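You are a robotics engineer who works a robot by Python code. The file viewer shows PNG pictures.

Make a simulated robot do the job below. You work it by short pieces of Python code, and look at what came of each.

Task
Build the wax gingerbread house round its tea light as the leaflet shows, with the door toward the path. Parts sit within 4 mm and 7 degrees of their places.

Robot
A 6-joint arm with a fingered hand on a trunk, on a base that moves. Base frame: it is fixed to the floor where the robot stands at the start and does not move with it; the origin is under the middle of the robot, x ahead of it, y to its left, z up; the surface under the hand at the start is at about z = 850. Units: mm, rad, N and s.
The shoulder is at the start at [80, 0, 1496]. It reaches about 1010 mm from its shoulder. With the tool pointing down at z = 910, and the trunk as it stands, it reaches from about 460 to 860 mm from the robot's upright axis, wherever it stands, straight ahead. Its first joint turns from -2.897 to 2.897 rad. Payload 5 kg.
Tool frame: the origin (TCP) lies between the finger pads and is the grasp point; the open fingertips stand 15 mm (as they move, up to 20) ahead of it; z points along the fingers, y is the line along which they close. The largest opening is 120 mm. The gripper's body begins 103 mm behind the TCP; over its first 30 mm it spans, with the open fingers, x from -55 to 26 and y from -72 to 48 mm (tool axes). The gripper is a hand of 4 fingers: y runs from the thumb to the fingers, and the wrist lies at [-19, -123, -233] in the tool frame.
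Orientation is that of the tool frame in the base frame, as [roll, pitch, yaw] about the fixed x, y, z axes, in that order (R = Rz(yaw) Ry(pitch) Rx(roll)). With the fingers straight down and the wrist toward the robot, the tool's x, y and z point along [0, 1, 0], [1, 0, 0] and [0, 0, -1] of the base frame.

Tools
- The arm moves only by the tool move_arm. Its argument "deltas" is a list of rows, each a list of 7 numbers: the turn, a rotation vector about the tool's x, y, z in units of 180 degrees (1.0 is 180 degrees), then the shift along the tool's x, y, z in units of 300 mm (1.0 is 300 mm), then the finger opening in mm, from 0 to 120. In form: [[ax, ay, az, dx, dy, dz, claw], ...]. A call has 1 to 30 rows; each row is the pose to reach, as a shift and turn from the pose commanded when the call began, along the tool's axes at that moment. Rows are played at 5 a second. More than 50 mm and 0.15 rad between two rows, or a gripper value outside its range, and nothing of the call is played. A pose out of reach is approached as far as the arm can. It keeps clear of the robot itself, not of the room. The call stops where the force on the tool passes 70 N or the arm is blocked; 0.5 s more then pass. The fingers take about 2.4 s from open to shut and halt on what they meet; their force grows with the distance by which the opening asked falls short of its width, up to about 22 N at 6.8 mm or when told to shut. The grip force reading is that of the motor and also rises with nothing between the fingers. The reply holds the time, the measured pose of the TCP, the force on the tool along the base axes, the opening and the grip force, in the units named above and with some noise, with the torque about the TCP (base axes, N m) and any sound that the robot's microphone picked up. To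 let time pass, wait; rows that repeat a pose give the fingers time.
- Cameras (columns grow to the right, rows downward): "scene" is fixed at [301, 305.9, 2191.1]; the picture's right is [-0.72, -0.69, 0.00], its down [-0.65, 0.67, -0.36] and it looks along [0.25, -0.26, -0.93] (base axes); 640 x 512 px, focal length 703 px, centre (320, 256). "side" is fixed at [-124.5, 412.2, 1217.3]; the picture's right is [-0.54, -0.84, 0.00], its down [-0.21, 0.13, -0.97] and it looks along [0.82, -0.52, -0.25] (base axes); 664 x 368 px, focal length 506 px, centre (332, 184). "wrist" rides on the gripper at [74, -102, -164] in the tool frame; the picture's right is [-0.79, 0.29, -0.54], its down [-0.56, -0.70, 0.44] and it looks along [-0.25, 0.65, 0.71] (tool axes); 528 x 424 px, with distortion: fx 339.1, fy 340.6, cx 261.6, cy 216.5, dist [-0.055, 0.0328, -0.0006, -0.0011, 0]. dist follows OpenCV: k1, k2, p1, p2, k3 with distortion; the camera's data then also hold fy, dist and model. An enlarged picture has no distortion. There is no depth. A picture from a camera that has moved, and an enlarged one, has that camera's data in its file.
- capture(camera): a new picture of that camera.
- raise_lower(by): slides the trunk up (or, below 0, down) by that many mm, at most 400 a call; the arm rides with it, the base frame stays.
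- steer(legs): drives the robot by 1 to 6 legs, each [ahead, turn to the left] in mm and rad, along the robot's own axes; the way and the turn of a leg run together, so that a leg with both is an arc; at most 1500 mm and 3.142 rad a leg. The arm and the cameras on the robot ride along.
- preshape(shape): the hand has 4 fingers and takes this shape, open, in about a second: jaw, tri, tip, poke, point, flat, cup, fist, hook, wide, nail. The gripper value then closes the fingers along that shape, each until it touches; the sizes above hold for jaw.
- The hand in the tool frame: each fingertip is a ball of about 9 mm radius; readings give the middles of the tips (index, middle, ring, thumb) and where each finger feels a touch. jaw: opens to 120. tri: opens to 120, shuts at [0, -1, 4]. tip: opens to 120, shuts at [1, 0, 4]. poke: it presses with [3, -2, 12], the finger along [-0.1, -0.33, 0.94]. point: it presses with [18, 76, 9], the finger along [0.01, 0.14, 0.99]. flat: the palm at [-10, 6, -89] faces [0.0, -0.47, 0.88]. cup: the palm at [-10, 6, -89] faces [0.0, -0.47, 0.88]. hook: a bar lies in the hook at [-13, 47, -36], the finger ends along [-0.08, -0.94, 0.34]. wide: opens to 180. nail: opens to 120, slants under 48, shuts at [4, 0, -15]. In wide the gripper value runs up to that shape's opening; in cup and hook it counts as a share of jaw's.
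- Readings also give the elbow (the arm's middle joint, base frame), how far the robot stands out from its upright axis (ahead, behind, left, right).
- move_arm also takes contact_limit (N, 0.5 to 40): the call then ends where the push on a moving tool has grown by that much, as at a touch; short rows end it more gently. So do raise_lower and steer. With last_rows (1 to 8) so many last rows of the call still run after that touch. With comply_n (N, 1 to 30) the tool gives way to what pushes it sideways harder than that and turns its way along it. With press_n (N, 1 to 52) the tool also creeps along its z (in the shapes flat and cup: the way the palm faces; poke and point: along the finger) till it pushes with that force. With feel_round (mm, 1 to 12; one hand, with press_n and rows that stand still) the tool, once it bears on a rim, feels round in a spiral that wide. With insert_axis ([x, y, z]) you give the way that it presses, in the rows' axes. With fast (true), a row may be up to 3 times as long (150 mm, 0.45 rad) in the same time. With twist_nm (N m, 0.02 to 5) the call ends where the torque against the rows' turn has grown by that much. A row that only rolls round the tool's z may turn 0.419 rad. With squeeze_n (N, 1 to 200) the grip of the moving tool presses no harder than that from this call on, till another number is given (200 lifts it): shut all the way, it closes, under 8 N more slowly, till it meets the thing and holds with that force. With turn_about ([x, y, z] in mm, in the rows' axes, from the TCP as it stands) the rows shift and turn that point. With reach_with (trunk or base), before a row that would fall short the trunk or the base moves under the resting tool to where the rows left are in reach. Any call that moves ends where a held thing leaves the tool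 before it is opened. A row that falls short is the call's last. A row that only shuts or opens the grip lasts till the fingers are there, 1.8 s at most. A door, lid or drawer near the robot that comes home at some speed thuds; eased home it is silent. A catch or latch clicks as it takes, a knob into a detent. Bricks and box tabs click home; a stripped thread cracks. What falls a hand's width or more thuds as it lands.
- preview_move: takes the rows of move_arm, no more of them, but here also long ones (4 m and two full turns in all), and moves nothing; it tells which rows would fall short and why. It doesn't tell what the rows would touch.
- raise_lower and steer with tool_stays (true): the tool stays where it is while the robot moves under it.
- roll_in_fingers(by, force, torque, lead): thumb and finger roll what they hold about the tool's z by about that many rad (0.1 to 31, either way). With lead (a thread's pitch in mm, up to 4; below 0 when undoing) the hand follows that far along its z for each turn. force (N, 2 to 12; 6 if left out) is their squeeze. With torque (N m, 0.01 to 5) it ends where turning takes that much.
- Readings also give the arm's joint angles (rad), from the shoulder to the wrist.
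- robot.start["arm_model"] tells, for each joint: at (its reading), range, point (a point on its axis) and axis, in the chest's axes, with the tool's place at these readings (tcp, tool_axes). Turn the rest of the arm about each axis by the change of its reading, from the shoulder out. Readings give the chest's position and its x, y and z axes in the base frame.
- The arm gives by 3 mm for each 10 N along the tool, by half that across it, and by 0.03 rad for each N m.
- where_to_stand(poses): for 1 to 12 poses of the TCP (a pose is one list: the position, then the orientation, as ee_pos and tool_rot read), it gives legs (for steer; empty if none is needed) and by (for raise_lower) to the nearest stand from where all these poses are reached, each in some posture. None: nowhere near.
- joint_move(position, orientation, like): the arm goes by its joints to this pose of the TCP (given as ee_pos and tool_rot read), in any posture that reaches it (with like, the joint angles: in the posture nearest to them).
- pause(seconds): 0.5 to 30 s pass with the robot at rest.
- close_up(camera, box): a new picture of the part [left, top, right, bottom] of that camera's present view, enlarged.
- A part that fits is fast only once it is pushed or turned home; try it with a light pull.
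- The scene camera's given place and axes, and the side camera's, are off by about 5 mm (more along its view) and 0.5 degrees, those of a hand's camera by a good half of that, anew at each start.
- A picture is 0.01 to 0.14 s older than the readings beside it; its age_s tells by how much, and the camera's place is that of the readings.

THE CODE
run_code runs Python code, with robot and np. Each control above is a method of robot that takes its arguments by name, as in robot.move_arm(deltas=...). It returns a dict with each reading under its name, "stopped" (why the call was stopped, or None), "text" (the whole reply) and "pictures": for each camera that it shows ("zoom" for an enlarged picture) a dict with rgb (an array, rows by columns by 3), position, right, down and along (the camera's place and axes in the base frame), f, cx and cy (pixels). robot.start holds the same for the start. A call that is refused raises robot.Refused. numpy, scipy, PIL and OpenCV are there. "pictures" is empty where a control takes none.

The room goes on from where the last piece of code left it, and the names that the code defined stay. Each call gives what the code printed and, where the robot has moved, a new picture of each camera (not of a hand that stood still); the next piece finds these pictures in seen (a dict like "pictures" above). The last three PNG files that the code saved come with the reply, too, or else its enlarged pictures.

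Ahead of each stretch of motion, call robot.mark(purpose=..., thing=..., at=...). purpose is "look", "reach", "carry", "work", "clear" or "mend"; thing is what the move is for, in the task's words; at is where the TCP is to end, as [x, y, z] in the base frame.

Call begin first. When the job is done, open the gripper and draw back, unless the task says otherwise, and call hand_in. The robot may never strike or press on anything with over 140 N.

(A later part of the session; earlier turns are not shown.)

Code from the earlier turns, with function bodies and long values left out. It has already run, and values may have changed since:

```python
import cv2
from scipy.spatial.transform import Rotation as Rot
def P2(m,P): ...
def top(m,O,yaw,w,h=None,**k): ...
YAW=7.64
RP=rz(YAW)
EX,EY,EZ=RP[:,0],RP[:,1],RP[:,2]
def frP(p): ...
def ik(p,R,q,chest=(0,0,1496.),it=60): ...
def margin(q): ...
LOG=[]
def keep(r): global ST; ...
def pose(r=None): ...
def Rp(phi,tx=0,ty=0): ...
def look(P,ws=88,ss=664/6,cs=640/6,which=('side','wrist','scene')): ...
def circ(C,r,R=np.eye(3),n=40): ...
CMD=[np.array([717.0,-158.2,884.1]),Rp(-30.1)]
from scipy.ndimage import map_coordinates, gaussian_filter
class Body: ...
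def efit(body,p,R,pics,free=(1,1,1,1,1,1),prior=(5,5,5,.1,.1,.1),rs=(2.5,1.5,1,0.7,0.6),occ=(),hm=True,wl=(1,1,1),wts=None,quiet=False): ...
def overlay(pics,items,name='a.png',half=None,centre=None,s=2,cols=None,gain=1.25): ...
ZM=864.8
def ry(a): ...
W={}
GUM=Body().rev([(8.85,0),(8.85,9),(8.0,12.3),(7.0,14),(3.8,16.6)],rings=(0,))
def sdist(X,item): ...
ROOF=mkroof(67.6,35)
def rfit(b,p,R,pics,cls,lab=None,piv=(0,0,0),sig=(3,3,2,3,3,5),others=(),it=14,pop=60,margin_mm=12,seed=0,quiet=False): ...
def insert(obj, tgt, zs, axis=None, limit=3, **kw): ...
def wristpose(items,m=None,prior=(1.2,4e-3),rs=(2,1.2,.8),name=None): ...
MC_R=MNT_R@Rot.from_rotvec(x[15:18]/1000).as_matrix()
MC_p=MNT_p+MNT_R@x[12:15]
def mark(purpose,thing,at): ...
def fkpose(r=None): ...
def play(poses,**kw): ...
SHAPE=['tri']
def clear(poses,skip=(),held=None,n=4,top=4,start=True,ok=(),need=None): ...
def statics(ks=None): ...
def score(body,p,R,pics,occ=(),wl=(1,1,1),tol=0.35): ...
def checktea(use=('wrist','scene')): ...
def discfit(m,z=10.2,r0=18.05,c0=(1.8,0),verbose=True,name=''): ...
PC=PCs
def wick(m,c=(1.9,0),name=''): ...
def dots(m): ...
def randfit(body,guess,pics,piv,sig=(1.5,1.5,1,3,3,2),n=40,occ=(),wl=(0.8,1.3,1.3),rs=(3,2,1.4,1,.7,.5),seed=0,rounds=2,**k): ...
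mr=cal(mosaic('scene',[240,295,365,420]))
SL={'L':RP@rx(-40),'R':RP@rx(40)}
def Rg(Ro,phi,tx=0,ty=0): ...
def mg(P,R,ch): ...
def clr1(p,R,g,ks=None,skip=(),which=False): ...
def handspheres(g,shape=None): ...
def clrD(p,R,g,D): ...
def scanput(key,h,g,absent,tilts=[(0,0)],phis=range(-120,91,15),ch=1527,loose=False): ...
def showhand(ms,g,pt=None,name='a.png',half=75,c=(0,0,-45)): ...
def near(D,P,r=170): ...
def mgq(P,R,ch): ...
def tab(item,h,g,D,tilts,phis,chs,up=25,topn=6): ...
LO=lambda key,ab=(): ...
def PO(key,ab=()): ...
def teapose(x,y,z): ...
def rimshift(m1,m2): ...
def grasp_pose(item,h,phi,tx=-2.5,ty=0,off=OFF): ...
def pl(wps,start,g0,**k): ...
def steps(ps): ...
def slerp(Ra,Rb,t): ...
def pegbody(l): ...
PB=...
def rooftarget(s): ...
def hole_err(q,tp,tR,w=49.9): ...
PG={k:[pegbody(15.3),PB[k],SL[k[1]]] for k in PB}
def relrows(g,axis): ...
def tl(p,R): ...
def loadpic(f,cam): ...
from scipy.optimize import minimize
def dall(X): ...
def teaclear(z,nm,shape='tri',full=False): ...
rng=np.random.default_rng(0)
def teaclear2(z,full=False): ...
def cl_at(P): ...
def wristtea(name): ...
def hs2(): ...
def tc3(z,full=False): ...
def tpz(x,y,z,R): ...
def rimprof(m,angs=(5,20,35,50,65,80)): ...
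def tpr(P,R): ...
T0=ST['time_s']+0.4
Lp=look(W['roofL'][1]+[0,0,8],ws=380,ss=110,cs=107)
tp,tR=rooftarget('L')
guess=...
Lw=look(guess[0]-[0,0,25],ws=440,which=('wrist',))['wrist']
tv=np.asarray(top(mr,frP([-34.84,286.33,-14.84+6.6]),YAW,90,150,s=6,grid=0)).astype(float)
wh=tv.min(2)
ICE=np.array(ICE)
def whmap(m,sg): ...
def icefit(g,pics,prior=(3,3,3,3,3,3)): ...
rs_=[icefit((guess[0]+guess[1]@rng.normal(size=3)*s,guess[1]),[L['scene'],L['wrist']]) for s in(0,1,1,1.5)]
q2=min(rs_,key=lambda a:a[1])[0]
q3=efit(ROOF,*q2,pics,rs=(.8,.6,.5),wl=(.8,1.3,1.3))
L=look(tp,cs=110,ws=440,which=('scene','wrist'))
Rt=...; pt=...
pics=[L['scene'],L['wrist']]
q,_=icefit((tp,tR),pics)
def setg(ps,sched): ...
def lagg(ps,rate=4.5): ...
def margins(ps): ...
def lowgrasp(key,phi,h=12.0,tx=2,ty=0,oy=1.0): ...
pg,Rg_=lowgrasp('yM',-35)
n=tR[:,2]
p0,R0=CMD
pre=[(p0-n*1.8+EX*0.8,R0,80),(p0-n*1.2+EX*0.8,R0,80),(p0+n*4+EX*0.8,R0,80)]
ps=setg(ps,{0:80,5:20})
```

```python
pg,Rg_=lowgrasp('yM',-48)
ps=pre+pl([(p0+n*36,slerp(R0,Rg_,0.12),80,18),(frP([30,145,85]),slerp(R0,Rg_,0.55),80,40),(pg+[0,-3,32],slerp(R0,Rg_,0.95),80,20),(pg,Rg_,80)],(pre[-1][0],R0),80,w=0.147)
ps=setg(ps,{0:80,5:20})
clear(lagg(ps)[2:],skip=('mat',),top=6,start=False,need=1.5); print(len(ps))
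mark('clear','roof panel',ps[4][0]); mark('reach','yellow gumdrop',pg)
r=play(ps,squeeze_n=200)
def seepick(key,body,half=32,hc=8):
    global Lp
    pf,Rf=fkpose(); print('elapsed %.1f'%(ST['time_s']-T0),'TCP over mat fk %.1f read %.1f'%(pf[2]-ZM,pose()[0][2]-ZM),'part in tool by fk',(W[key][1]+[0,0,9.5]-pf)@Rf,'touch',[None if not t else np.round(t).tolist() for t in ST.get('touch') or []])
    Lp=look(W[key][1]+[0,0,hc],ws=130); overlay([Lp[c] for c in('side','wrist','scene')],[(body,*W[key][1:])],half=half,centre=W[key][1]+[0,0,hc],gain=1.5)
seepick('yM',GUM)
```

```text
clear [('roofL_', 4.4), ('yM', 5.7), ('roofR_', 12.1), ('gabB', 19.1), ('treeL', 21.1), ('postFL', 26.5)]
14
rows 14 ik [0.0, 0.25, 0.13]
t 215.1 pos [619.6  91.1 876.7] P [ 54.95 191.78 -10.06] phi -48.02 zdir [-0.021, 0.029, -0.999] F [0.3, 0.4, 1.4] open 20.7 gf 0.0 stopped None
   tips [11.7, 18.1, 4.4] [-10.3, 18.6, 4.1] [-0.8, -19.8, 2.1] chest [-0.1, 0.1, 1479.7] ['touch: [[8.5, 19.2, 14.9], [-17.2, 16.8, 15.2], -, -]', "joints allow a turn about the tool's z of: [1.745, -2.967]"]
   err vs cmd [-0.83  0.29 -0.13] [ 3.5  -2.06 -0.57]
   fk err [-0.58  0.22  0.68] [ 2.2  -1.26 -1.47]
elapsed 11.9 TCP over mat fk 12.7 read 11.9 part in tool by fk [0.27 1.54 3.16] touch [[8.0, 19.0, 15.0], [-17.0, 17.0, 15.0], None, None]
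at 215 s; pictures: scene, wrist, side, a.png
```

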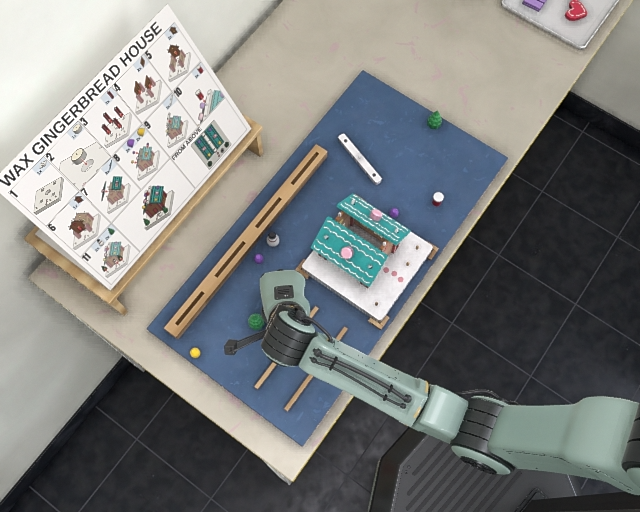

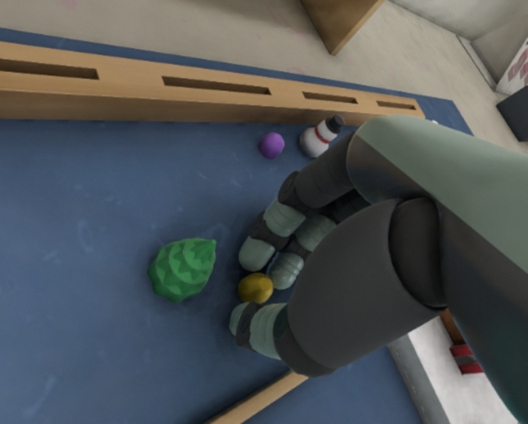

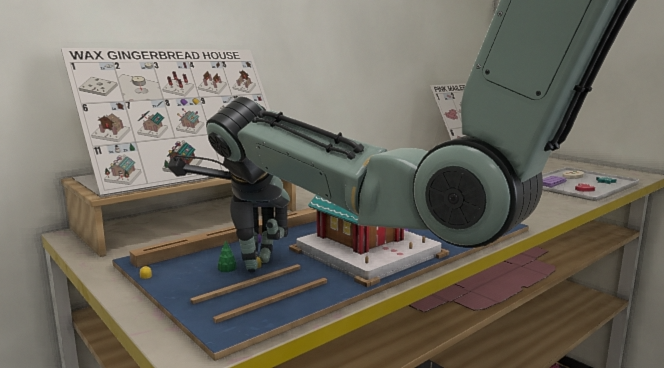

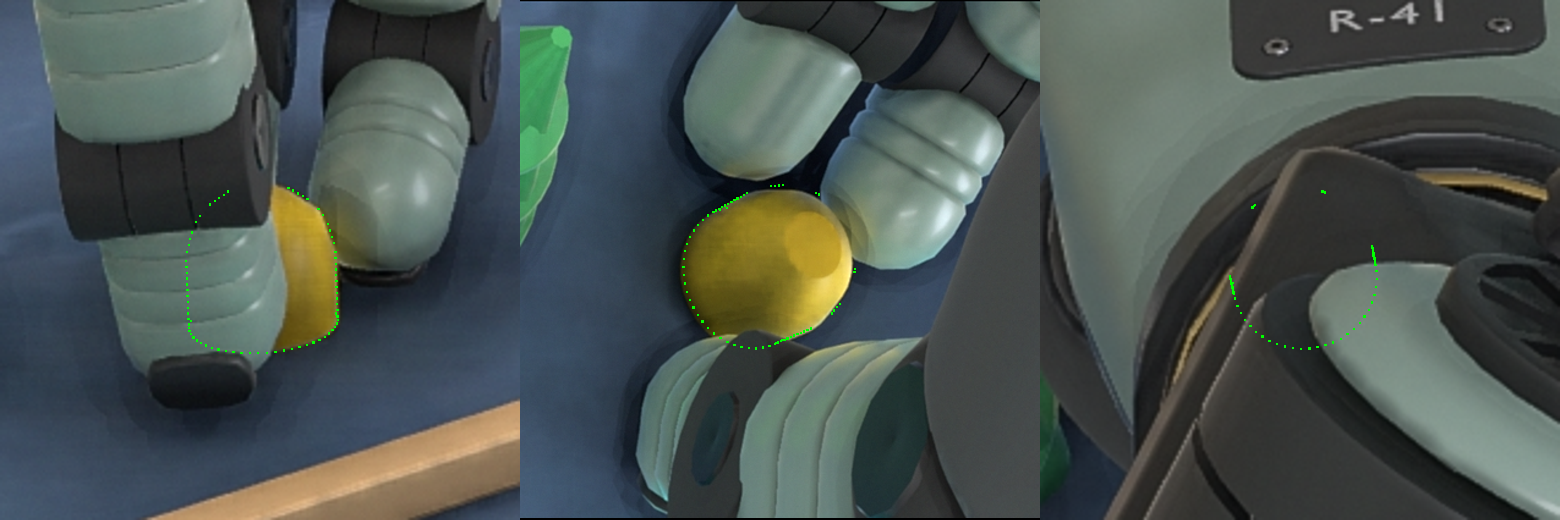

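```python
R1=Rp(-48,0.3,0); p1=CMD[0]-[0,0,0.7]+CMD[1][:,1]*0.4
r=play([(p1,R1,0)]*4,squeeze_n=6)
seepick('yM',GUM)
```

```text
rows 4 ik [0.0, 0.6, 0.03]
t 216.3 pos [619.4  91.3 876.9] P [ 54.78 192.01  -9.86] phi -48.03 zdir [-0.009, 0.012, -1.0] F [-2.4, 1.6, 5.1] open 6.5 gf 5.7 stopped None
   tips [10.5, 12.6, 3.9] [-11.3, 9.6, 4.1] [0.2, -15.6, 4.1] chest [-0.3, 0.4, 1479.7] ['mean force: [-1.17, 1.08, 4.31]', 'touch: [[6.3, 6.7, 5.8], [-5.0, 4.5, 6.0], -, [3.6, -16.0, 10.2]]', "joints allow a turn about the tool's z of: [1.745, -3.142]"]
   err vs cmd [-1.33  0.74  0.78] [ 6.8   6.5  -0.56]
   fk err [-1.41  1.44  1.13] [8.41 6.5  0.43]
elapsed 13.1 TCP over mat fk 12.4 read 12.1 part in tool by fk [0.08 2.53 2.91] touch [[6.0, 7.0, 6.0], [-5.0, 4.0, 6.0], None, [4.0, -16.0, 10.0]]
at 216 s; pictures: scene, wrist, side, a.png
```

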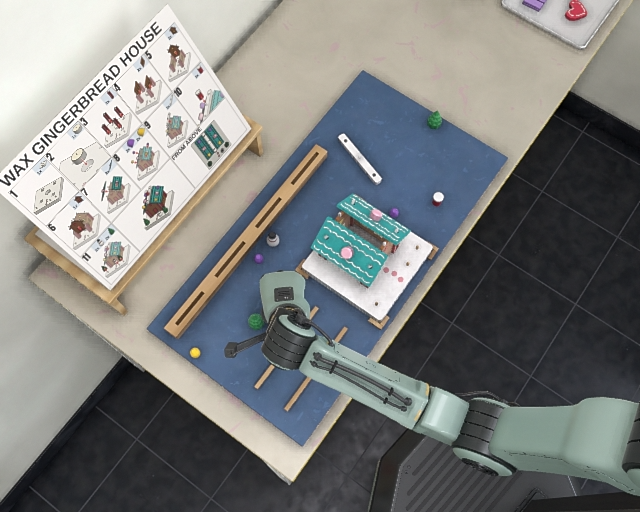

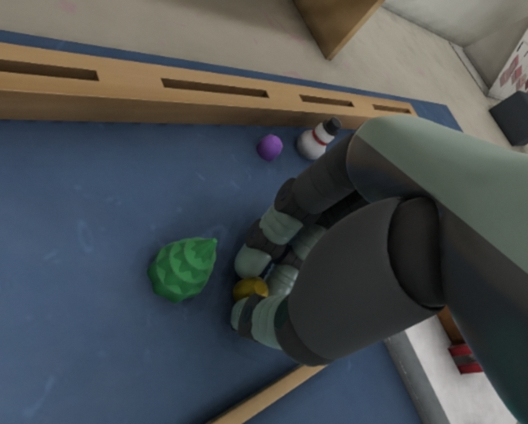

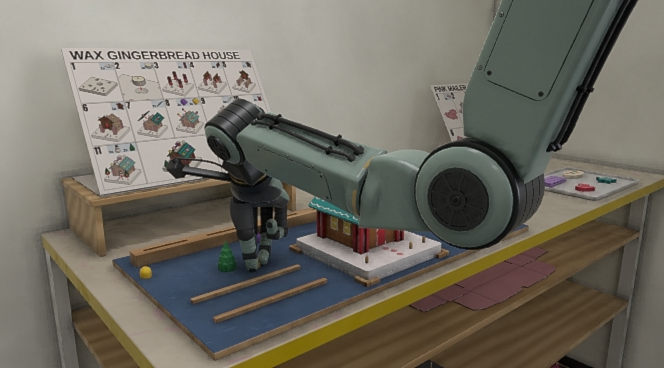

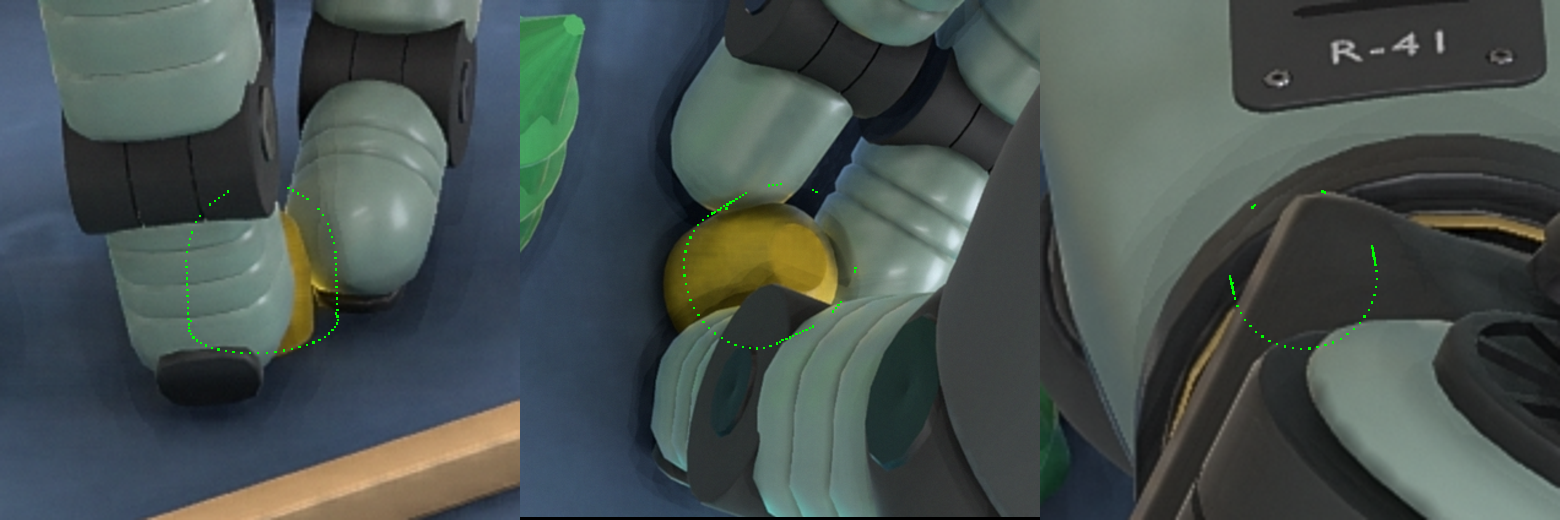

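```python
mark('carry','yellow gumdrop',PB['FL']+SL['L'][:,2]*19)
p1,R1=CMD
r=play([(p1+[0,0,5],R1,0),(p1+[0,0,14],R1,0)])
Lp=look(CMD[0]-[0,0,5],ws=130); pf,Rf=fkpose()
g=(pf+Rf@[1.5,-1.5,13],RP)
overlay([Lp[c] for c in('side','wrist')],[(GUM,*g)],half=28,centre=pf-[0,0,5],gain=1.5)
```

```text
rows 2 ik [0.0, 0.56, 0.02]
t 217.2 pos [618.8  91.1 890. ] P [ 54.16 191.89   3.24] phi -48.20 zdir [-0.005, 0.01, -1.0] F [1.4, 0.2, -0.4] open 4.2 gf 6.5 stopped None
   tips [10.8, 12.8, 5.0] [-12.3, 9.0, 4.3] [0.1, -14.1, 4.4] chest [0.2, 0.3, 1479.7] ['touch: [[7.0, 8.2, 5.9], [-6.2, 5.2, 5.4], -, [0.7, -6.1, 5.2]]', "joints allow a turn about the tool's z of: [1.92, -3.316]"]
   err vs cmd [-1.93  0.54 -0.12] [ 5.75  2.15 -3.56]
   fk err [-1.08  0.96  0.55] [ 5.03  3.14 -0.37]
at 217 s; pictures: scene, wrist, side, a.png
```

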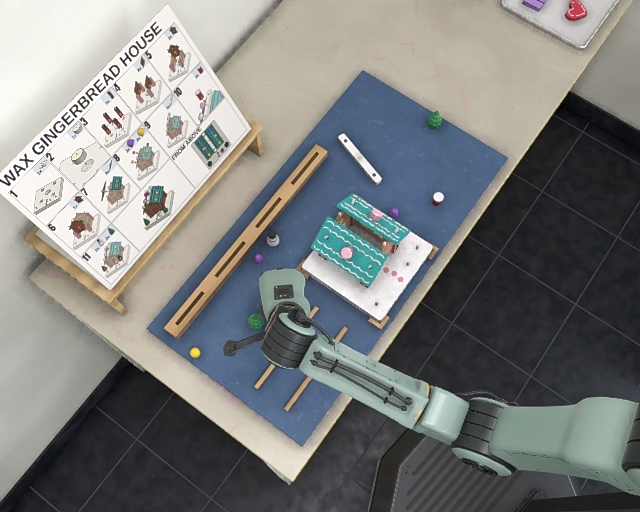

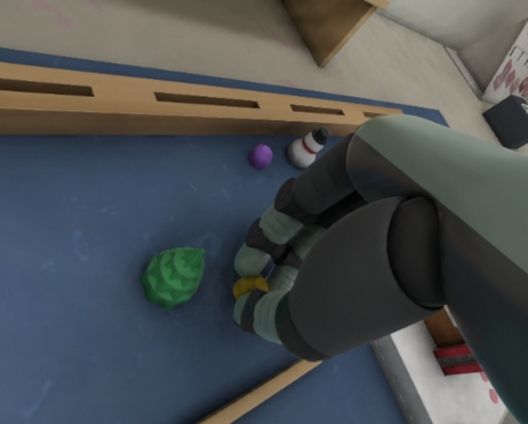

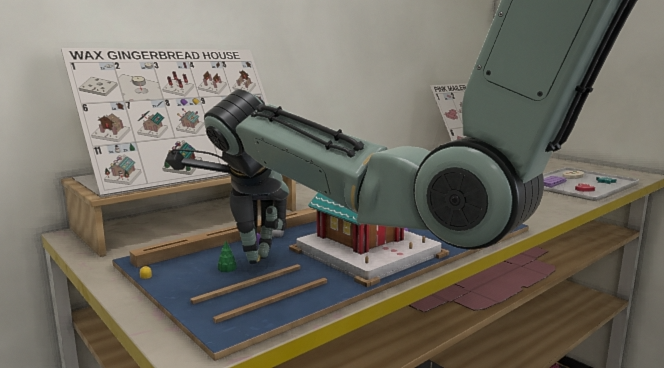

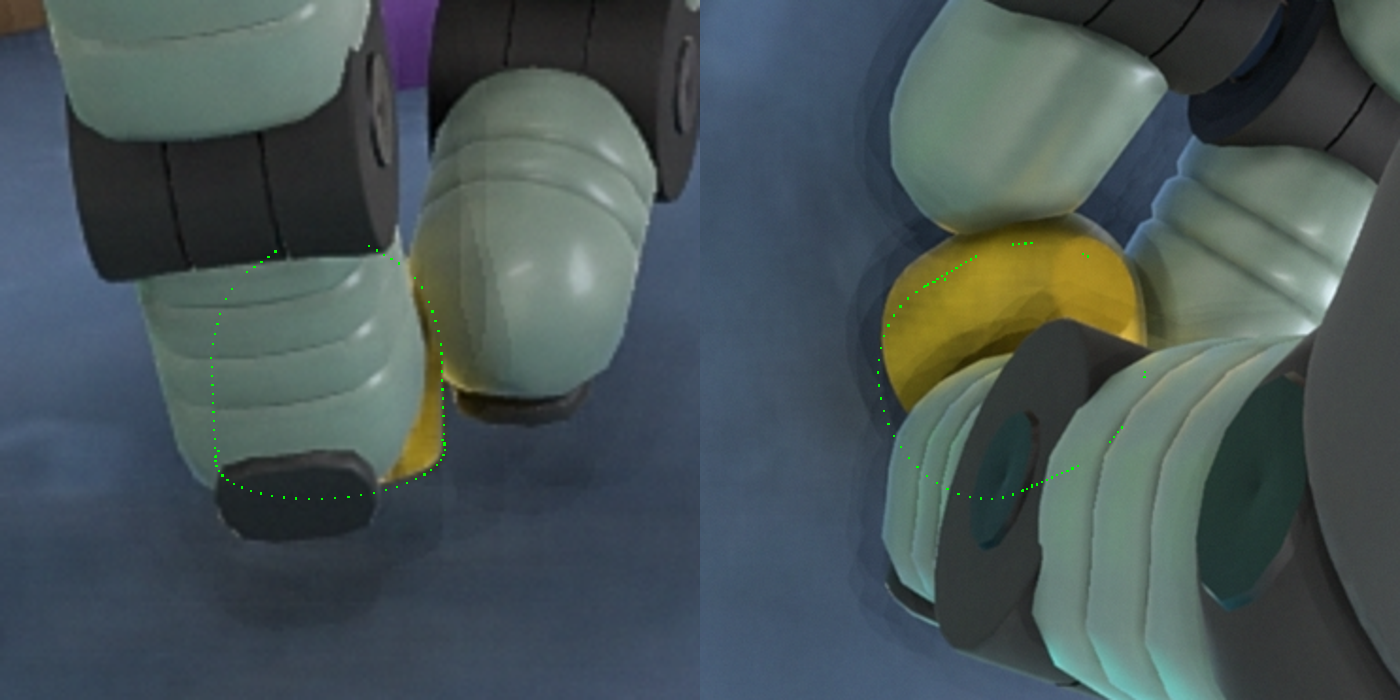

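```python
def gumtool(peg,phi,s,Hp,tx=0.3,ty=0):
    Ro=SL[peg[1]]; R=Rg(Ro,phi,tx,ty); return PB[peg]+Ro[:,2]*s-R@Hp,R
def pegfit(peg,pics,quiet=False):
    b=Body().rev([(2.9,7),(2.9,11.8),(1.3,15.3)],rings=(2,)); return efit(b,PB[peg],SL[peg[1]],pics,free=(1,1,1,0,0,0),rs=(1.5,1,.7,.5),quiet=quiet,prior=(.6,.6,.6,.1,.1,.1))
W.pop('yM'); Hp=np.array([1.5,0,13.0]); Hg=(Hp,Rp(0,0.3,0).T@RP)
pe,Re=gumtool('FL',-10,19.5,Hp); n=SL['L'][:,2]; p0,R0=CMD
ps=pl([(frP([30,165,60]),slerp(R0,Re,0.3),0,40),(pe+n*28,slerp(R0,Re,0.92),0,22),(pe,Re,0)],(p0,R0),0,w=0.147)
clear(ps,held=(GUM,*Hg,5),top=5,need=2.5)
r=play(ps)
print('elapsed',ST['time_s']-T0)
def seegum(peg,cls,Hp,use=('side','wrist','scene'),body=None,sig=(1,1,1,3,3,0),extra=()):
    global L,pics,pt,Rt
    body=body or GUM; Ro=SL[peg[1]]; pf,Rf=fkpose(); c=pf+Rf@Hp
    Lw=look(c-[0,0,10],ws=440,which=('wrist',))['wrist']
    pt,Rt,_=wristpose(statics(['roofL_','roofR_']),m=Lw,prior=(1.5,3e-3),rs=(3,2,1.5,.9,.6))
    L=look(c+Ro[:,2]*3,ws=110); L['wrist']['C'],L['wrist']['R']=Lw['C'].copy(),Lw['R'].copy()
    pics=[L[k] for k in use]; c=pt+Rt@Hp
    qq=rfit(body,c,Ro,pics,cls,piv=(0,0,9),sig=sig,it=14,pop=50,margin_mm=5)
    print('base vs peg (x,slope,normal)',(qq[0]-PB[peg])@Ro,'tilt',np.degrees(Rot.from_matrix(Ro.T@qq[1]).as_rotvec()),'in tool',(qq[0]-pt)@Rt)
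    overlay([L[k] for k in('side','wrist','scene')],[(body,*qq),PG[peg]]+list(extra),half=26,centre=c+Ro[:,2]*2,gain=1.5)
    return qq
qg=seegum('FL','yellow',Hp)
```

```text
clear [('gabF', 6.4), ('held-gabF', 7.6), ('roofL_', 11.9), ('mat', 12.7), ('held-roofL_', 13.0)]
rows 10 ik [0.0, 0.45, 0.17]
t 219.6 pos [532.1 -56.8 991.4] P [-51.87  57.17 104.64] phi -7.77 zdir [-0.007, -0.638, -0.77] F [-0.1, -0.2, -0.3] open 4.2 gf 5.7 stopped None
   tips [11.8, 13.2, 4.4] [-12.3, 9.0, 4.3] [0.1, -14.1, 4.4] chest [0.4, 0.1, 1479.7] ['touch: [[8.4, 7.5, 6.8], [-5.8, 4.9, 5.5], -, [1.1, -5.8, 4.6]]', "joints allow a turn about the tool's z of: [1.571, -1.396]"]
   err vs cmd [-1.21 -0.95 -1.46] [4.89 4.92 2.58]
   fk err [-1.36 -0.32 -0.29] [4.86 4.92 0.61]
elapsed 16.399999999999977
wrist fit 1201 / 1583 tool P [-51.37  56.2  106.8 ] vs CMD [-0.83 -1.75  0.7 ] rot [5.34 7.59 3.29] vs read [ 0.49 -0.97  2.16] vs given [ 1.32 -1.75  2.02]
region P [-52.19  52.12  94.63] score -114
base vs peg (x,slope,normal) [-1.84  1.42 19.96] tilt [10.63 -5.46 -4.58] in tool [ 4.44 -1.47 11.99]
at 220 s; pictures: scene, wrist, side, a.png
```

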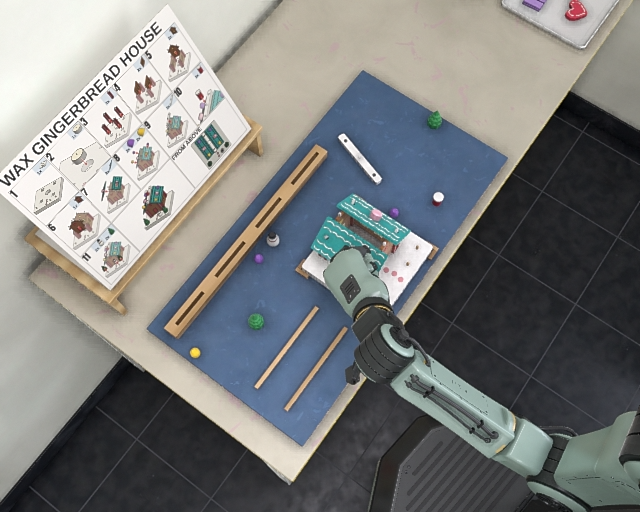

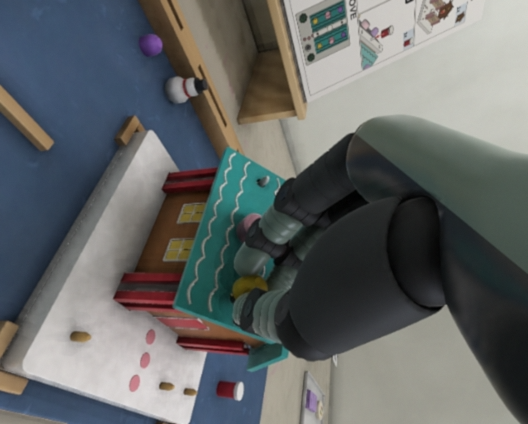

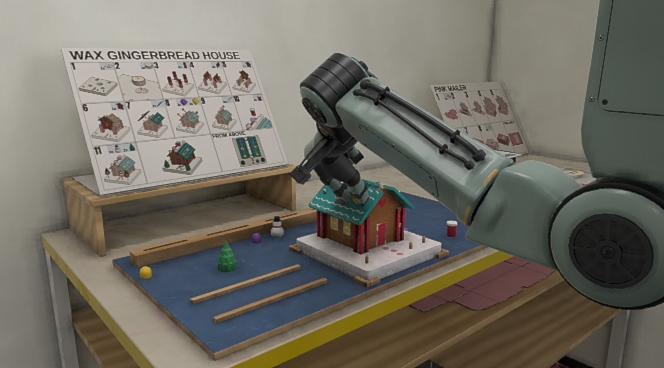

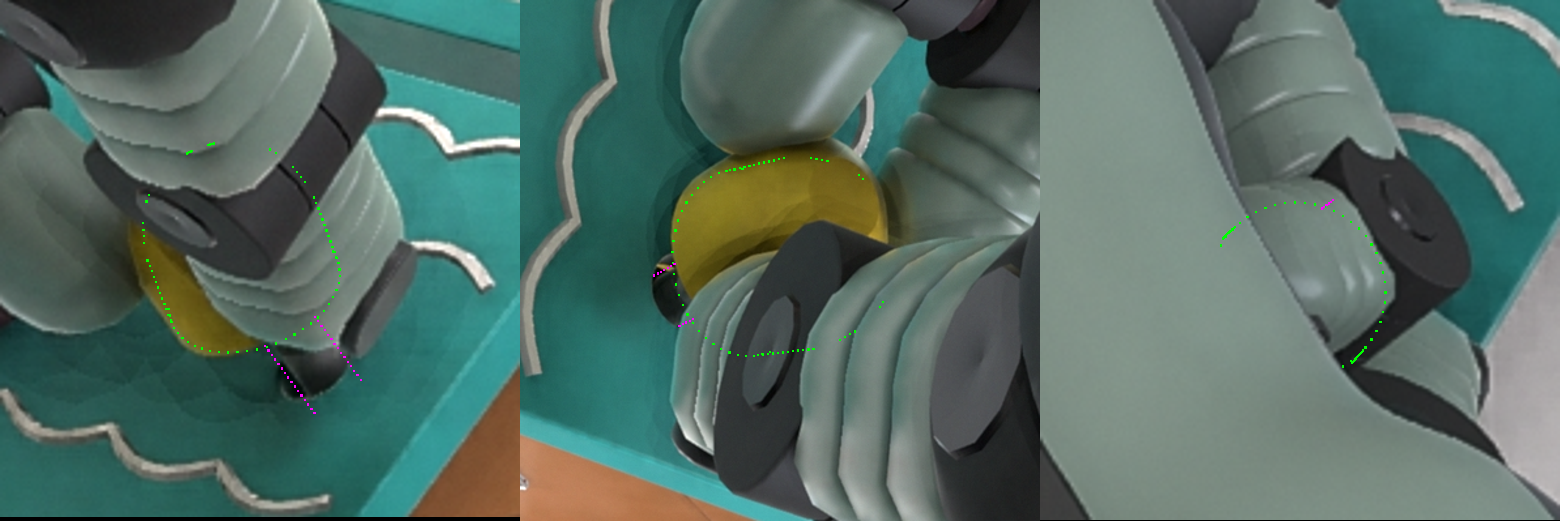

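```python
from scipy.spatial import ConvexHull
def colmask(m,cls):
    a=m['rgb'].astype(np.float32); s=a.sum(2)+12; r_,g_,b_=a[...,0]/s,a[...,1]/s,a[...,2]/s
    if cls=='yellow': v=np.minimum((0.21-b_)/0.1,(r_-0.33)/0.1); v=np.minimum(v,(g_-0.27)/0.05)
    if cls=='purple': v=np.minimum((0.245-g_)/0.06,(b_-0.36)/0.06); v=np.minimum(v,(r_-0.22)/0.04)
    if cls=='red': v=(r_-0.48)/0.1
    if cls=='green': v=(g_-0.43)/0.06; v=np.minimum(v,(0.31-b_)/0.03)
    return gaussian_filter(np.clip(v,-1,1),0.8)>0
def outline(m,cls,c,rad):
    mk=colmask(m,cls); u=P2(m,c); k=m['f']/np.linalg.norm(c-m['C']); yy,xx=np.mgrid[:mk.shape[0],:mk.shape[1]]; mk&=np.hypot(xx-u[0],yy-u[1])<rad*k
    mk=cv2.morphologyEx(mk.astype(np.uint8),cv2.MORPH_OPEN,np.ones((3,3),np.uint8))
    cs,_=cv2.findContours(mk,cv2.RETR_EXTERNAL,cv2.CHAIN_APPROX_NONE); cs=[c_[:,0] for c_ in cs if cv2.contourArea(c_)>2*k*k]
    if not cs: return np.zeros((0,2)),k
    st=max(1,int(k*0.4)); return np.vstack([c_[::st] for c_ in cs])+0.5,k
def revpts(b,n=40): return np.vstack([circ(C+R[:,2]*z,max(r_,.1),R,n)[:-1] for prof,C,R in b.revs for r_,z in prof])
def silfit(body,guess,pics,cls,sig=(2,2,1,4,4),rad=17,hc=8,wts=None,pts=None):
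    p0,R0=guess; V=revpts(body) if pts is None else pts; O=[outline(m,cls,p0+R0[:,2]*hc,rad) for m in pics]
    def ap(z): return p0+R0@z[:3],R0@Rot.from_rotvec(np.radians([z[3],z[4],0])).as_matrix()
    def dist(z):
        p,R=ap(z); X=V@R.T+p; out=[]
        for m,(U,k) in zip(pics,O):
            if len(U)==0: out.append(np.zeros(0)); continue
            E=ConvexHull(P2(m,X)).equations; out.append(((U@E[:,:2].T+E[:,2]).max(1)+0.5)/k)
        return out
    def cost(z,s):
        c=0.5*np.sum((z/np.array(sig))**2)
        for j,d in enumerate(dist(z)): c+=(wts[j] if wts else 1)*0.25*np.sum(np.where(d>0,np.log1p((d/s)**2)*1.5,1-np.exp(-(d/s)**2)))
        return c
    best=None
    for i in range(5):
        z=np.zeros(5) if i==0 else rng.normal(size=5)*np.array(sig)*0.5
        for s in(0.8,0.4,0.25): r_=minimize(cost,z,args=(s,),method='Powell',options=dict(xtol=.02,ftol=1e-3)); z=r_.x
        if best is None or r_.fun<best.fun: best=r_
    print('sil fit: on-outline',[(m['cam'],int((np.abs(d)<.3).sum()),int((d>.4).sum()),len(d)) for m,d in zip(pics,dist(best.x))],'z',best.x.round(2))
    return ap(best.x),O
def icecam(m,items,sig=1.5):
    C0=m['C'].copy(); X=np.vstack([ICE@R.T+p for b,p,R in items]); z=np.zeros(3)
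    for sg in(1.2,.7,.4):
        M=whmap(m,sg)
        def f(z): u=P2(m,X-z)-0.5; return -map_coordinates(M,[u[:,1],u[:,0]],order=1).sum()+0.5*np.sum((z/sig)**2)
        s=minimize(f,z,method='Powell',options=dict(xtol=.01,ftol=1e-4)); z=s.x
    m['C']=C0+z; print('ice cam shift',z@RP,'score %.0f'%-s.fun); return z
Lr=look(W['roofL_'][1],ss=120,cs=107,which=('side','scene'))
Lr2=look(W['roofR_'][1],cs=107,which=('scene',))
for k,pp in(('roofL_',[Lr['side'],Lr['scene']]),('roofR_',[Lr2['scene']])):
    qq,f_=icefit(W[k][1:],pp,prior=(1.5,1.5,.4,.5,.3,1)); print(k,round(f_),end=' '); hole_err(qq,*rooftarget(k[4])); W[k]=[ROOF,*qq]
def seegum(peg,cls,Hp,use=('side','wrist','scene'),tilt=None):
    global L,pics,pt,Rt
    Ro=SL[peg[1]]; pf,Rf=fkpose(); c=pf+Rf@Hp
    Lw=look(W['roof'+peg[1]+'_'][1]*0.5+c*0.5,ws=330,which=('wrist',))['wrist']
    Lw['C'],Lw['R']=pf+Rf@MC_p,Rf@MC_R
    z=icecam(Lw,[W['roof'+peg[1]+'_']]); pt,Rt=pf+z,Rf
    L=look(c+Ro[:,2]*3,ws=110); L['wrist']['C'],L['wrist']['R']=Lw['C'].copy(),Lw['R'].copy()
    pics=[L[k] for k in use]; c=pt+Rt@Hp; R0=Rt@Hg[1]
    qq,O=silfit(GUM,(c,R0),pics,cls)
    print('base vs peg (x,slope,normal)',(qq[0]-PB[peg])@Ro,'axis',np.degrees(qq[1][:,2]@Ro)[:2],'in tool',(qq[0]-pt)@Rt,'elapsed %.1f'%(ST['time_s']-T0))
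    overlay([L[k] for k in('side','wrist','scene')],[(GUM,*qq),PG[peg],W['roof'+peg[1]+'_']],half=24,centre=c+Ro[:,2]*2,gain=1.5)
    return qq
qg=seegum('FL','yellow',Hp,use=('side','wrist'))
```

```text
roofL_ -463 holes (x, slope, normal): front [-0.5   0.37 -0.13] back [-0.5   0.56 -0.02] rot [-0.03 -0.06  0.11]
roofR_ -365 holes (x, slope, normal): front [-1.34 -2.    1.  ] back [-1.34 -2.03  0.88] rot [ 0.08  0.07 -0.02]
ice cam shift [ 0.18 -0.87  1.17] score 210
sil fit: on-outline [('side', 65, 0, 122), ('wrist', 49, 14, 156)] z [-0.08  2.46 -0.06  1.25  4.76]
base vs peg (x,slope,normal) [-0.88  1.03 19.37] axis [ 4.67 -2.32] in tool [ 3.96 -0.08 13.06] elapsed 16.4
at 220 s; pictures: a.png
```

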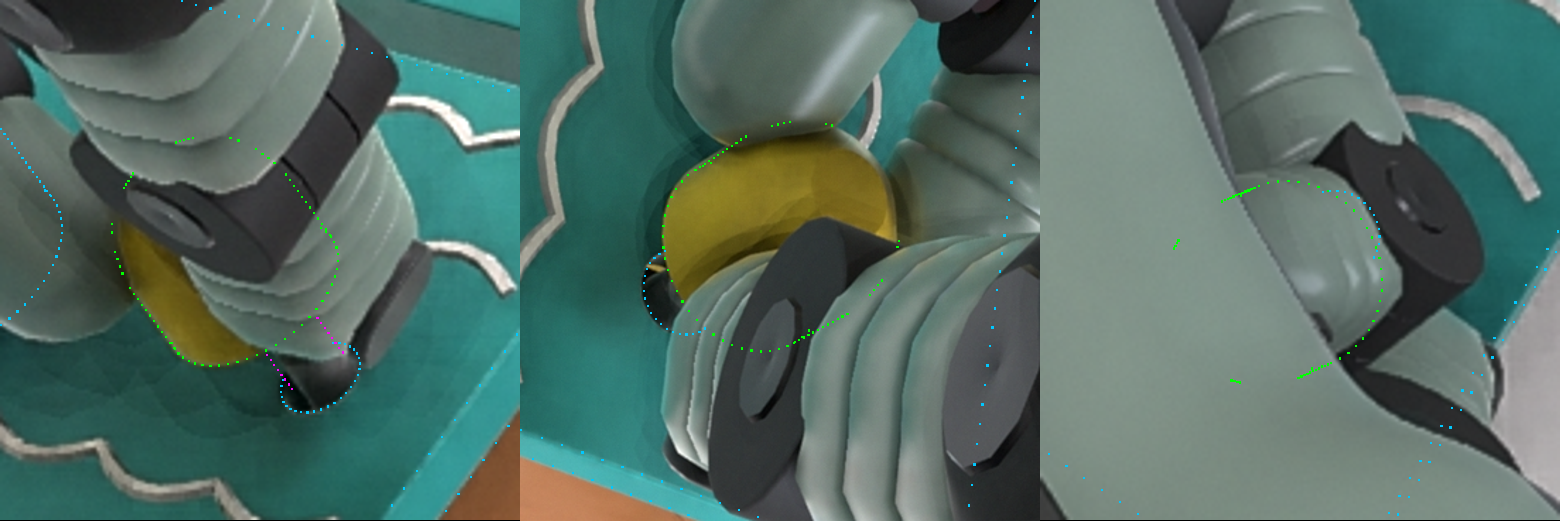

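```python
def alignR(Rq,nz,k=1.0):
    a=np.cross(Rq[:,2],nz); return Rot.from_rotvec(a/max(np.linalg.norm(a),1e-9)*np.arcsin(np.linalg.norm(a))*k).as_matrix()@Rq
n=SL['L'][:,2]
r=insert(qg,(PB['FL'],alignR(qg[1],n,0.6)),[17.6,15.8,12.5,8.8,6.6],axis=n,limit=2.5)
Hp=(qg[0]-pt)@Rt
qg2=seegum('FL','yellow',Hp,use=('side','wrist'))
```

```text
rows 5 ik [0.0, 0.47, 0.08]
t 220.9 pos [534.  -64.5 982.4] P [-51.03  49.28  95.64] phi -6.19 zdir [0.038, -0.655, -0.755] F [-0.7, -0.1, 1.6] open 4.2 gf 6.3 stopped None
   tips [11.8, 13.2, 4.4] [-12.3, 9.0, 4.3] [0.8, -13.1, 4.5] chest [0.4, 0.3, 1479.7] ['touch: [[8.5, 8.3, 5.4], [-6.3, 5.6, 5.7], -, [1.4, -7.3, 7.8]]', "joints allow a turn about the tool's z of: [1.745, -1.571]"]
   err vs cmd [-0.73 -0.06 -1.19] [ 6.18  5.19 -3.47]
   fk err [-1.01  0.58 -0.84] [ 8.25  4.38 -3.85]
ice cam shift [-0.35 -1.67  1.87] score 204
sil fit: on-outline [('side', 48, 1, 107), ('wrist', 55, 8, 159)] z [-0.81  0.69  2.06  1.16  3.46]
base vs peg (x,slope,normal) [-0.97  0.88  8.83] axis [ 0.74 -0.82] in tool [ 4.65 -0.9  11.  ] elapsed 17.7
at 221 s; pictures: scene, wrist, side, a.png
```

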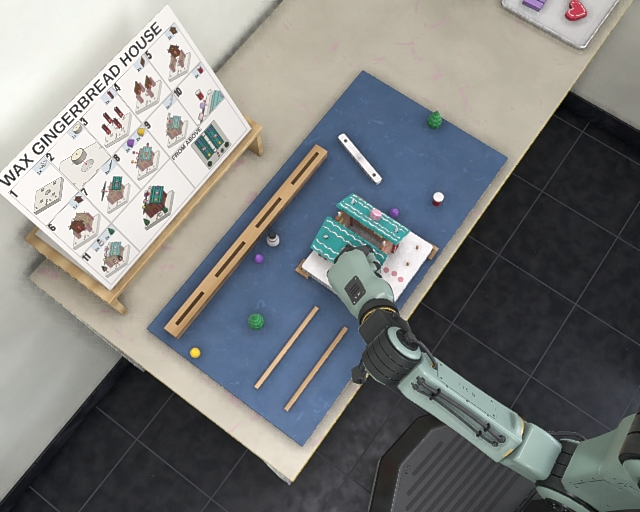

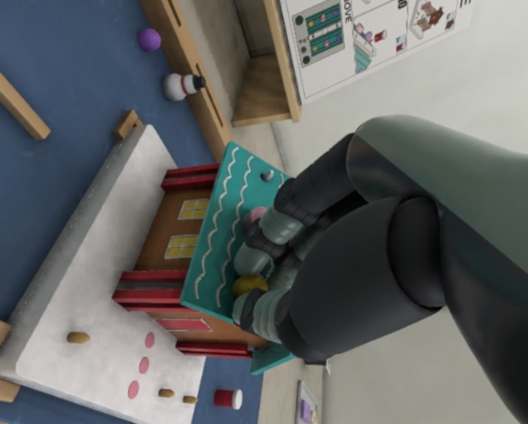

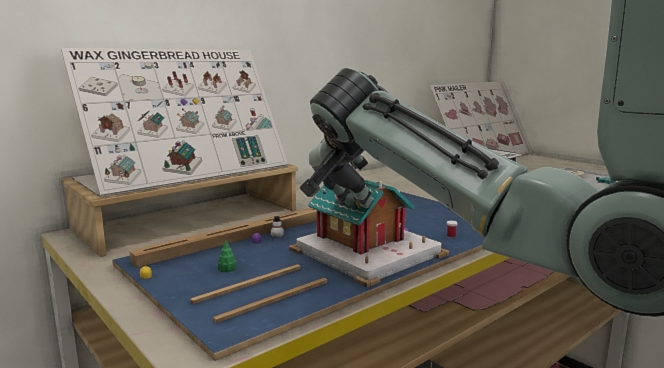

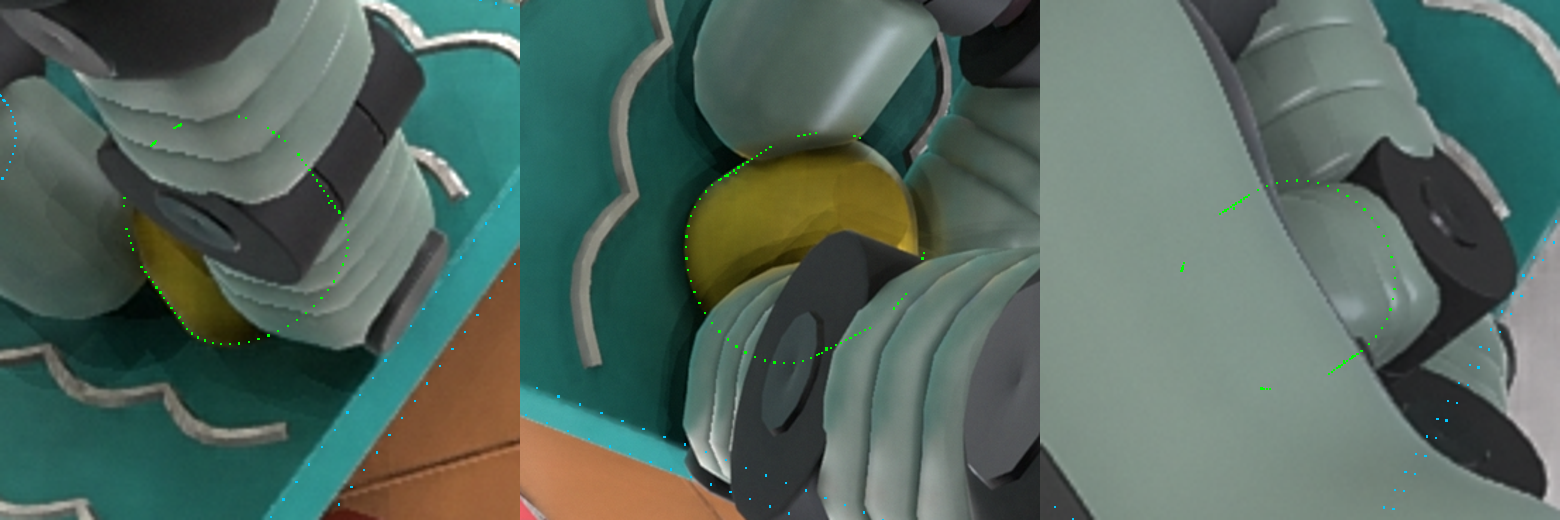

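```python
Lr=look(W['roofL_'][1],ss=120,cs=107,which=('side','scene'))
qq,f_=icefit(W['roofL_'][1:],[Lr['side'],Lr['scene']],prior=(2,2,3,3,3,2)); print(round(f_),end=' '); hole_err(qq,*rooftarget('L'))
overlay([Lr['side'],Lr['scene']],[(ROOF,*qq),W['gabF']],half=(80,60),centre=qq[0],gain=1.5)
```

```text
-438 holes (x, slope, normal): front [ 0.35  0.3  -0.18] back [0.35 0.55 0.01] rot [-0.04 -0.11  0.14]
at 221 s; pictures: a.png
```

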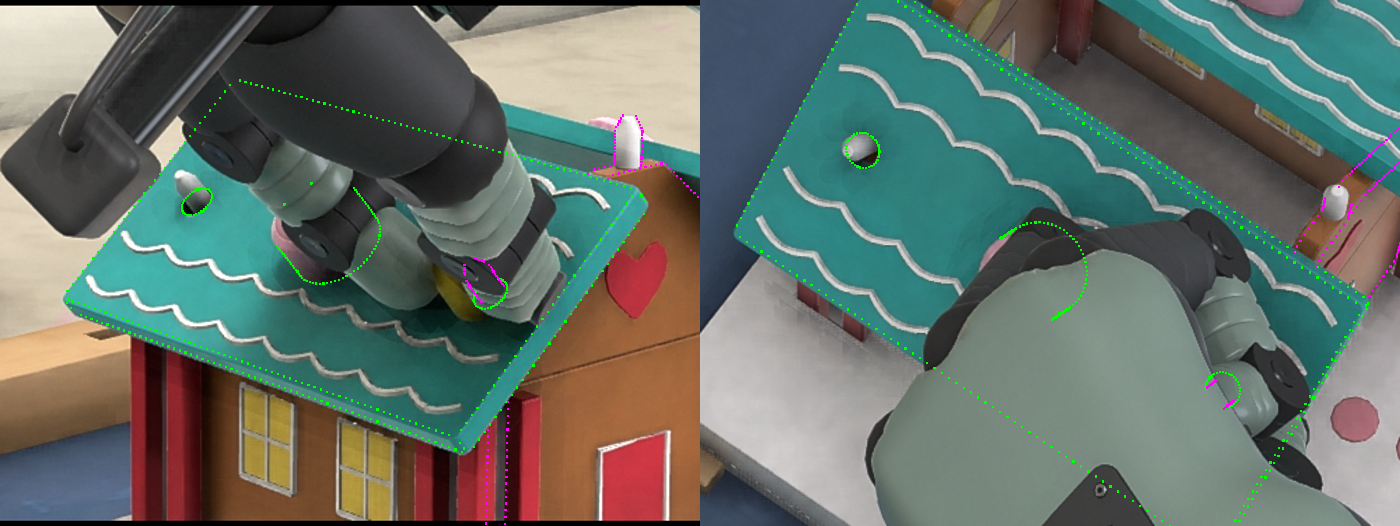

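```python
W['roofL_']=[ROOF,*qq]; W['gumLF']=[GUM,PB['FL']+SL['L'][:,2]*6.3,SL['L']]
l=[l for l in LOG if abs(l['time_s']-176.8)<0.05][0]
m=loadpic('pics/521_zoom.png','scene')
showhand([m],l['opening'],pt=fkpose(l),c=(0,5,-25),half=50)
```

```text
at 221 s; pictures: a.png
```

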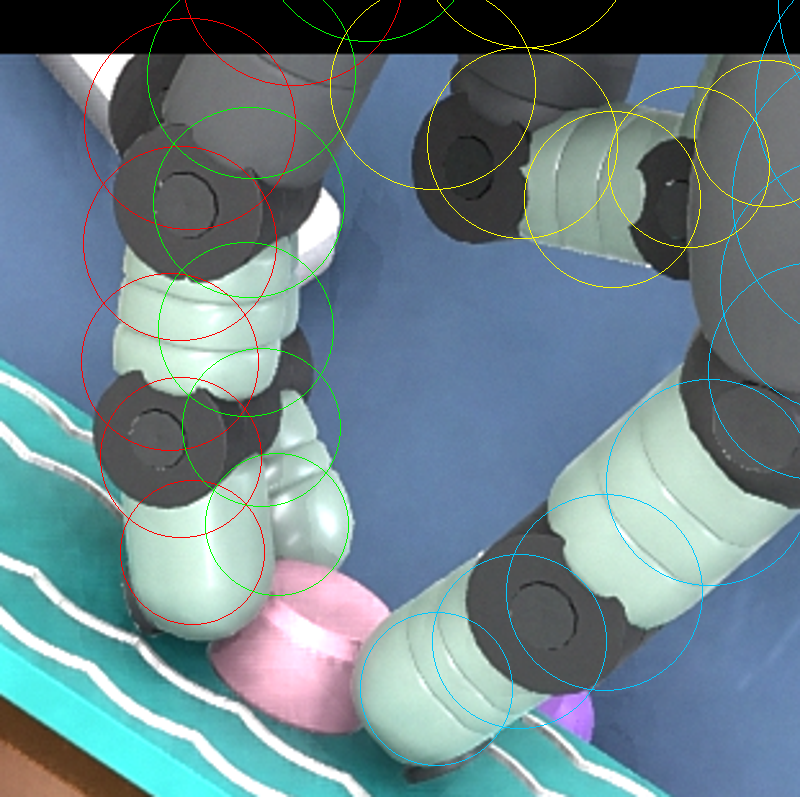

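```python
_hs1=handspheres
def handspheres(g,shape=None):
    S=_hs1(g,shape).copy()
    if (shape or SHAPE[0])=='tri': S[0:30,3]=np.minimum(S[0:30,3],9+(S[0:30,3]-9)*0.45)
    return S
def relround(g,axis,centre,sg=1):
    p0,R0=CMD; dR=Rot.from_rotvec(axis*0.035*sg).as_matrix(); p1=centre+dR@(p0-centre)
    return [(p1+axis*0.8,dR@R0,g),(p1+axis*1.6,dR@R0,g),(p1+axis*6,dR@R0,g)]
def reach(wps,pre,sched,thing,key,need=1.5,skip=('mat',),prev=None,**k):
    ps=pre+pl(wps,(pre[-1][0],pre[-1][1]),pre[-1][2],**{'w':0.147,**k}); ps=setg(ps,sched)
    clear(lagg(ps)[len(pre):],skip=skip,top=5,start=False,need=need,ok=(key,)); print(len(ps),'rows, margins',min(margins(ps)))
    return ps
pg,Rg_=lowgrasp('yL',25,h=12.3,tx=1.2); n=SL['L'][:,2]; p0,R0=CMD
pre=relround(20,n,PB['FL'])
ps=reach([(p0+n*34,slerp(R0,Rg_,0.1),20,20),(frP([85,265,85]),slerp(R0,Rg_,0.75),20,50),(pg+[0,0,36],Rg_,20,22),(pg,Rg_,20)],pre,{0:20},'yellow gumdrop','yL')
mark('clear','yellow gumdrop',ps[3][0]); mark('reach','yellow gumdrop',pg)
r=play(ps,squeeze_n=200)
seepick('yL',GUM)
Lr=look(W['gumLF'][1],which=('side','scene'))
qq,_=silfit(GUM,W['gumLF'][1:],[Lr['side'],Lr['scene']],'yellow'); print('LF',(qq[0]-PB['FL'])@SL['L'],np.degrees(qq[1][:,2]@SL['L'])[:2])
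overlay([Lr['side'],Lr['scene']],[(GUM,*qq)],'b.png',half=25,centre=qq[0],gain=1.5)
```

```text
clear [('rack', -2.9), ('yL', 2.9), ('gumLF', 10.2), ('gabF', 14.3), ('roofL_', 18.3)]
Traceback (most recent call last):
  File "code171", line 16, in <module>
    ps=reach([(p0+n*34,slerp(R0,Rg_,0.1),20,20),(frP([85,265,85]),slerp(R0,Rg_,0.75),20,50),(pg+[0,0,36],Rg_,20,22),(pg,Rg_,20)],pre,{0:20},'yellow gumdrop','yL')
  File "code171", line 12, in reach
    clear(lagg(ps)[len(pre):],skip=skip,top=5,start=False,need=need,ok=(key,)); print(len(ps),'rows, margins',min(margins(ps)))
    ~~~~~^^^^^^^^^^^^^^^^^^^^^^^^^^^^^^^^^^^^^^^^^^^^^^^^^^^^^^^^^^^^^^^^^^^^^
  File "code67", line 27, in clear
    if need is not None: assert all(v>=need or k in ok for k,v in srt),'too close'
                                ~~~^^^^^^^^^^^^^^^^^^^^^^^^^^^^^^^^^^^
AssertionError: too close
at 221 s; pictures: none, as the robot has not moved
```

```python
for ph in(-85,-80,-75,-70,25,35,45,55,65):
    p,R=lowgrasp('yL',ph,h=12.3,tx=1.2); S=handspheres(20); d=sdist(S[:,:3]@R.T+p,W['rack'])-S[:,3]; print(ph,round(d.min(),1),int(d.argmin()),round(mgq(p,R,1479.7),2))
```

```text
-85 16.5 8 -1
-80 14.1 7 0.17
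-75 11.1 7 0.48
-70 8.3 7 0.51
25 -2.9 19 0.96
35 0.5 19 0.93
45 3.7 18 0.88
55 8.5 18 0.83
65 11.9 17 0.77
at 221 s; pictures: none, as the robot has not moved
```

```python
pg,Rg_=lowgrasp('yL',50,h=12.5,tx=1.2)
ps=reach([(p0+n*34,slerp(R0,Rg_,0.1),20,20),(frP([85,265,85]),slerp(R0,Rg_,0.75),20,50),(pg+[0,0,36],Rg_,20,22),(pg,Rg_,20)],pre,{0:20},'yellow gumdrop','yL')
mark('clear','yellow gumdrop',ps[3][0]); mark('reach','yellow gumdrop',pg)
r=play(ps,squeeze_n=200)
seepick('yL',GUM)
Lr=look(W['gumLF'][1],which=('side','scene'))
qq,_=silfit(GUM,W['gumLF'][1:],[Lr['side'],Lr['scene']],'yellow'); print('LF',(qq[0]-PB['FL'])@SL['L'],np.degrees(qq[1][:,2]@SL['L'])[:2])
overlay([Lr['side'],Lr['scene']],[(GUM,*qq)],'b.png',half=25,centre=qq[0],gain=1.5)
```

```text
clear [('yL', 2.9), ('rack', 5.7), ('gumLF', 8.5), ('gabF', 13.8), ('roofL_', 17.0)]
16 rows, margins 0.39
rows 16 ik [0.0, 0.39, 0.19]
t 224.5 pos [677.4 258.9 875.9] P [135.05 350.15 -10.86] phi 50.07 zdir [-0.018, -0.011, -1.0] F [-0.5, -0.8, -0.4] open 21.2 gf 0.0 stopped None
   tips [12.3, 19.2, 4.6] [-11.0, 18.6, 3.4] [0.6, -20.9, 3.0] chest [0.6, 0.4, 1479.7] ["joints allow a turn about the tool's z of: [2.094, -0.698]"]
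   err vs cmd [-1.17  0.72 -1.42] [4.87 5.21 1.  ]
   fk err [0.1  0.6  1.35] [5.13 3.38 2.44]
elapsed 21.3 TCP over mat fk 13.9 read 11.1 part in tool by fk [-0.33  0.49  4.36] touch []
sil fit: on-outline [('side', 84, 14, 198), ('scene', 150, 0, 175)] z [  1.01   0.16   2.56 -12.33   0.26]
LF [1.01 0.16 8.86] [ 0.26 12.24]
at 225 s; pictures: scene, wrist, side, a.png, b.png
```

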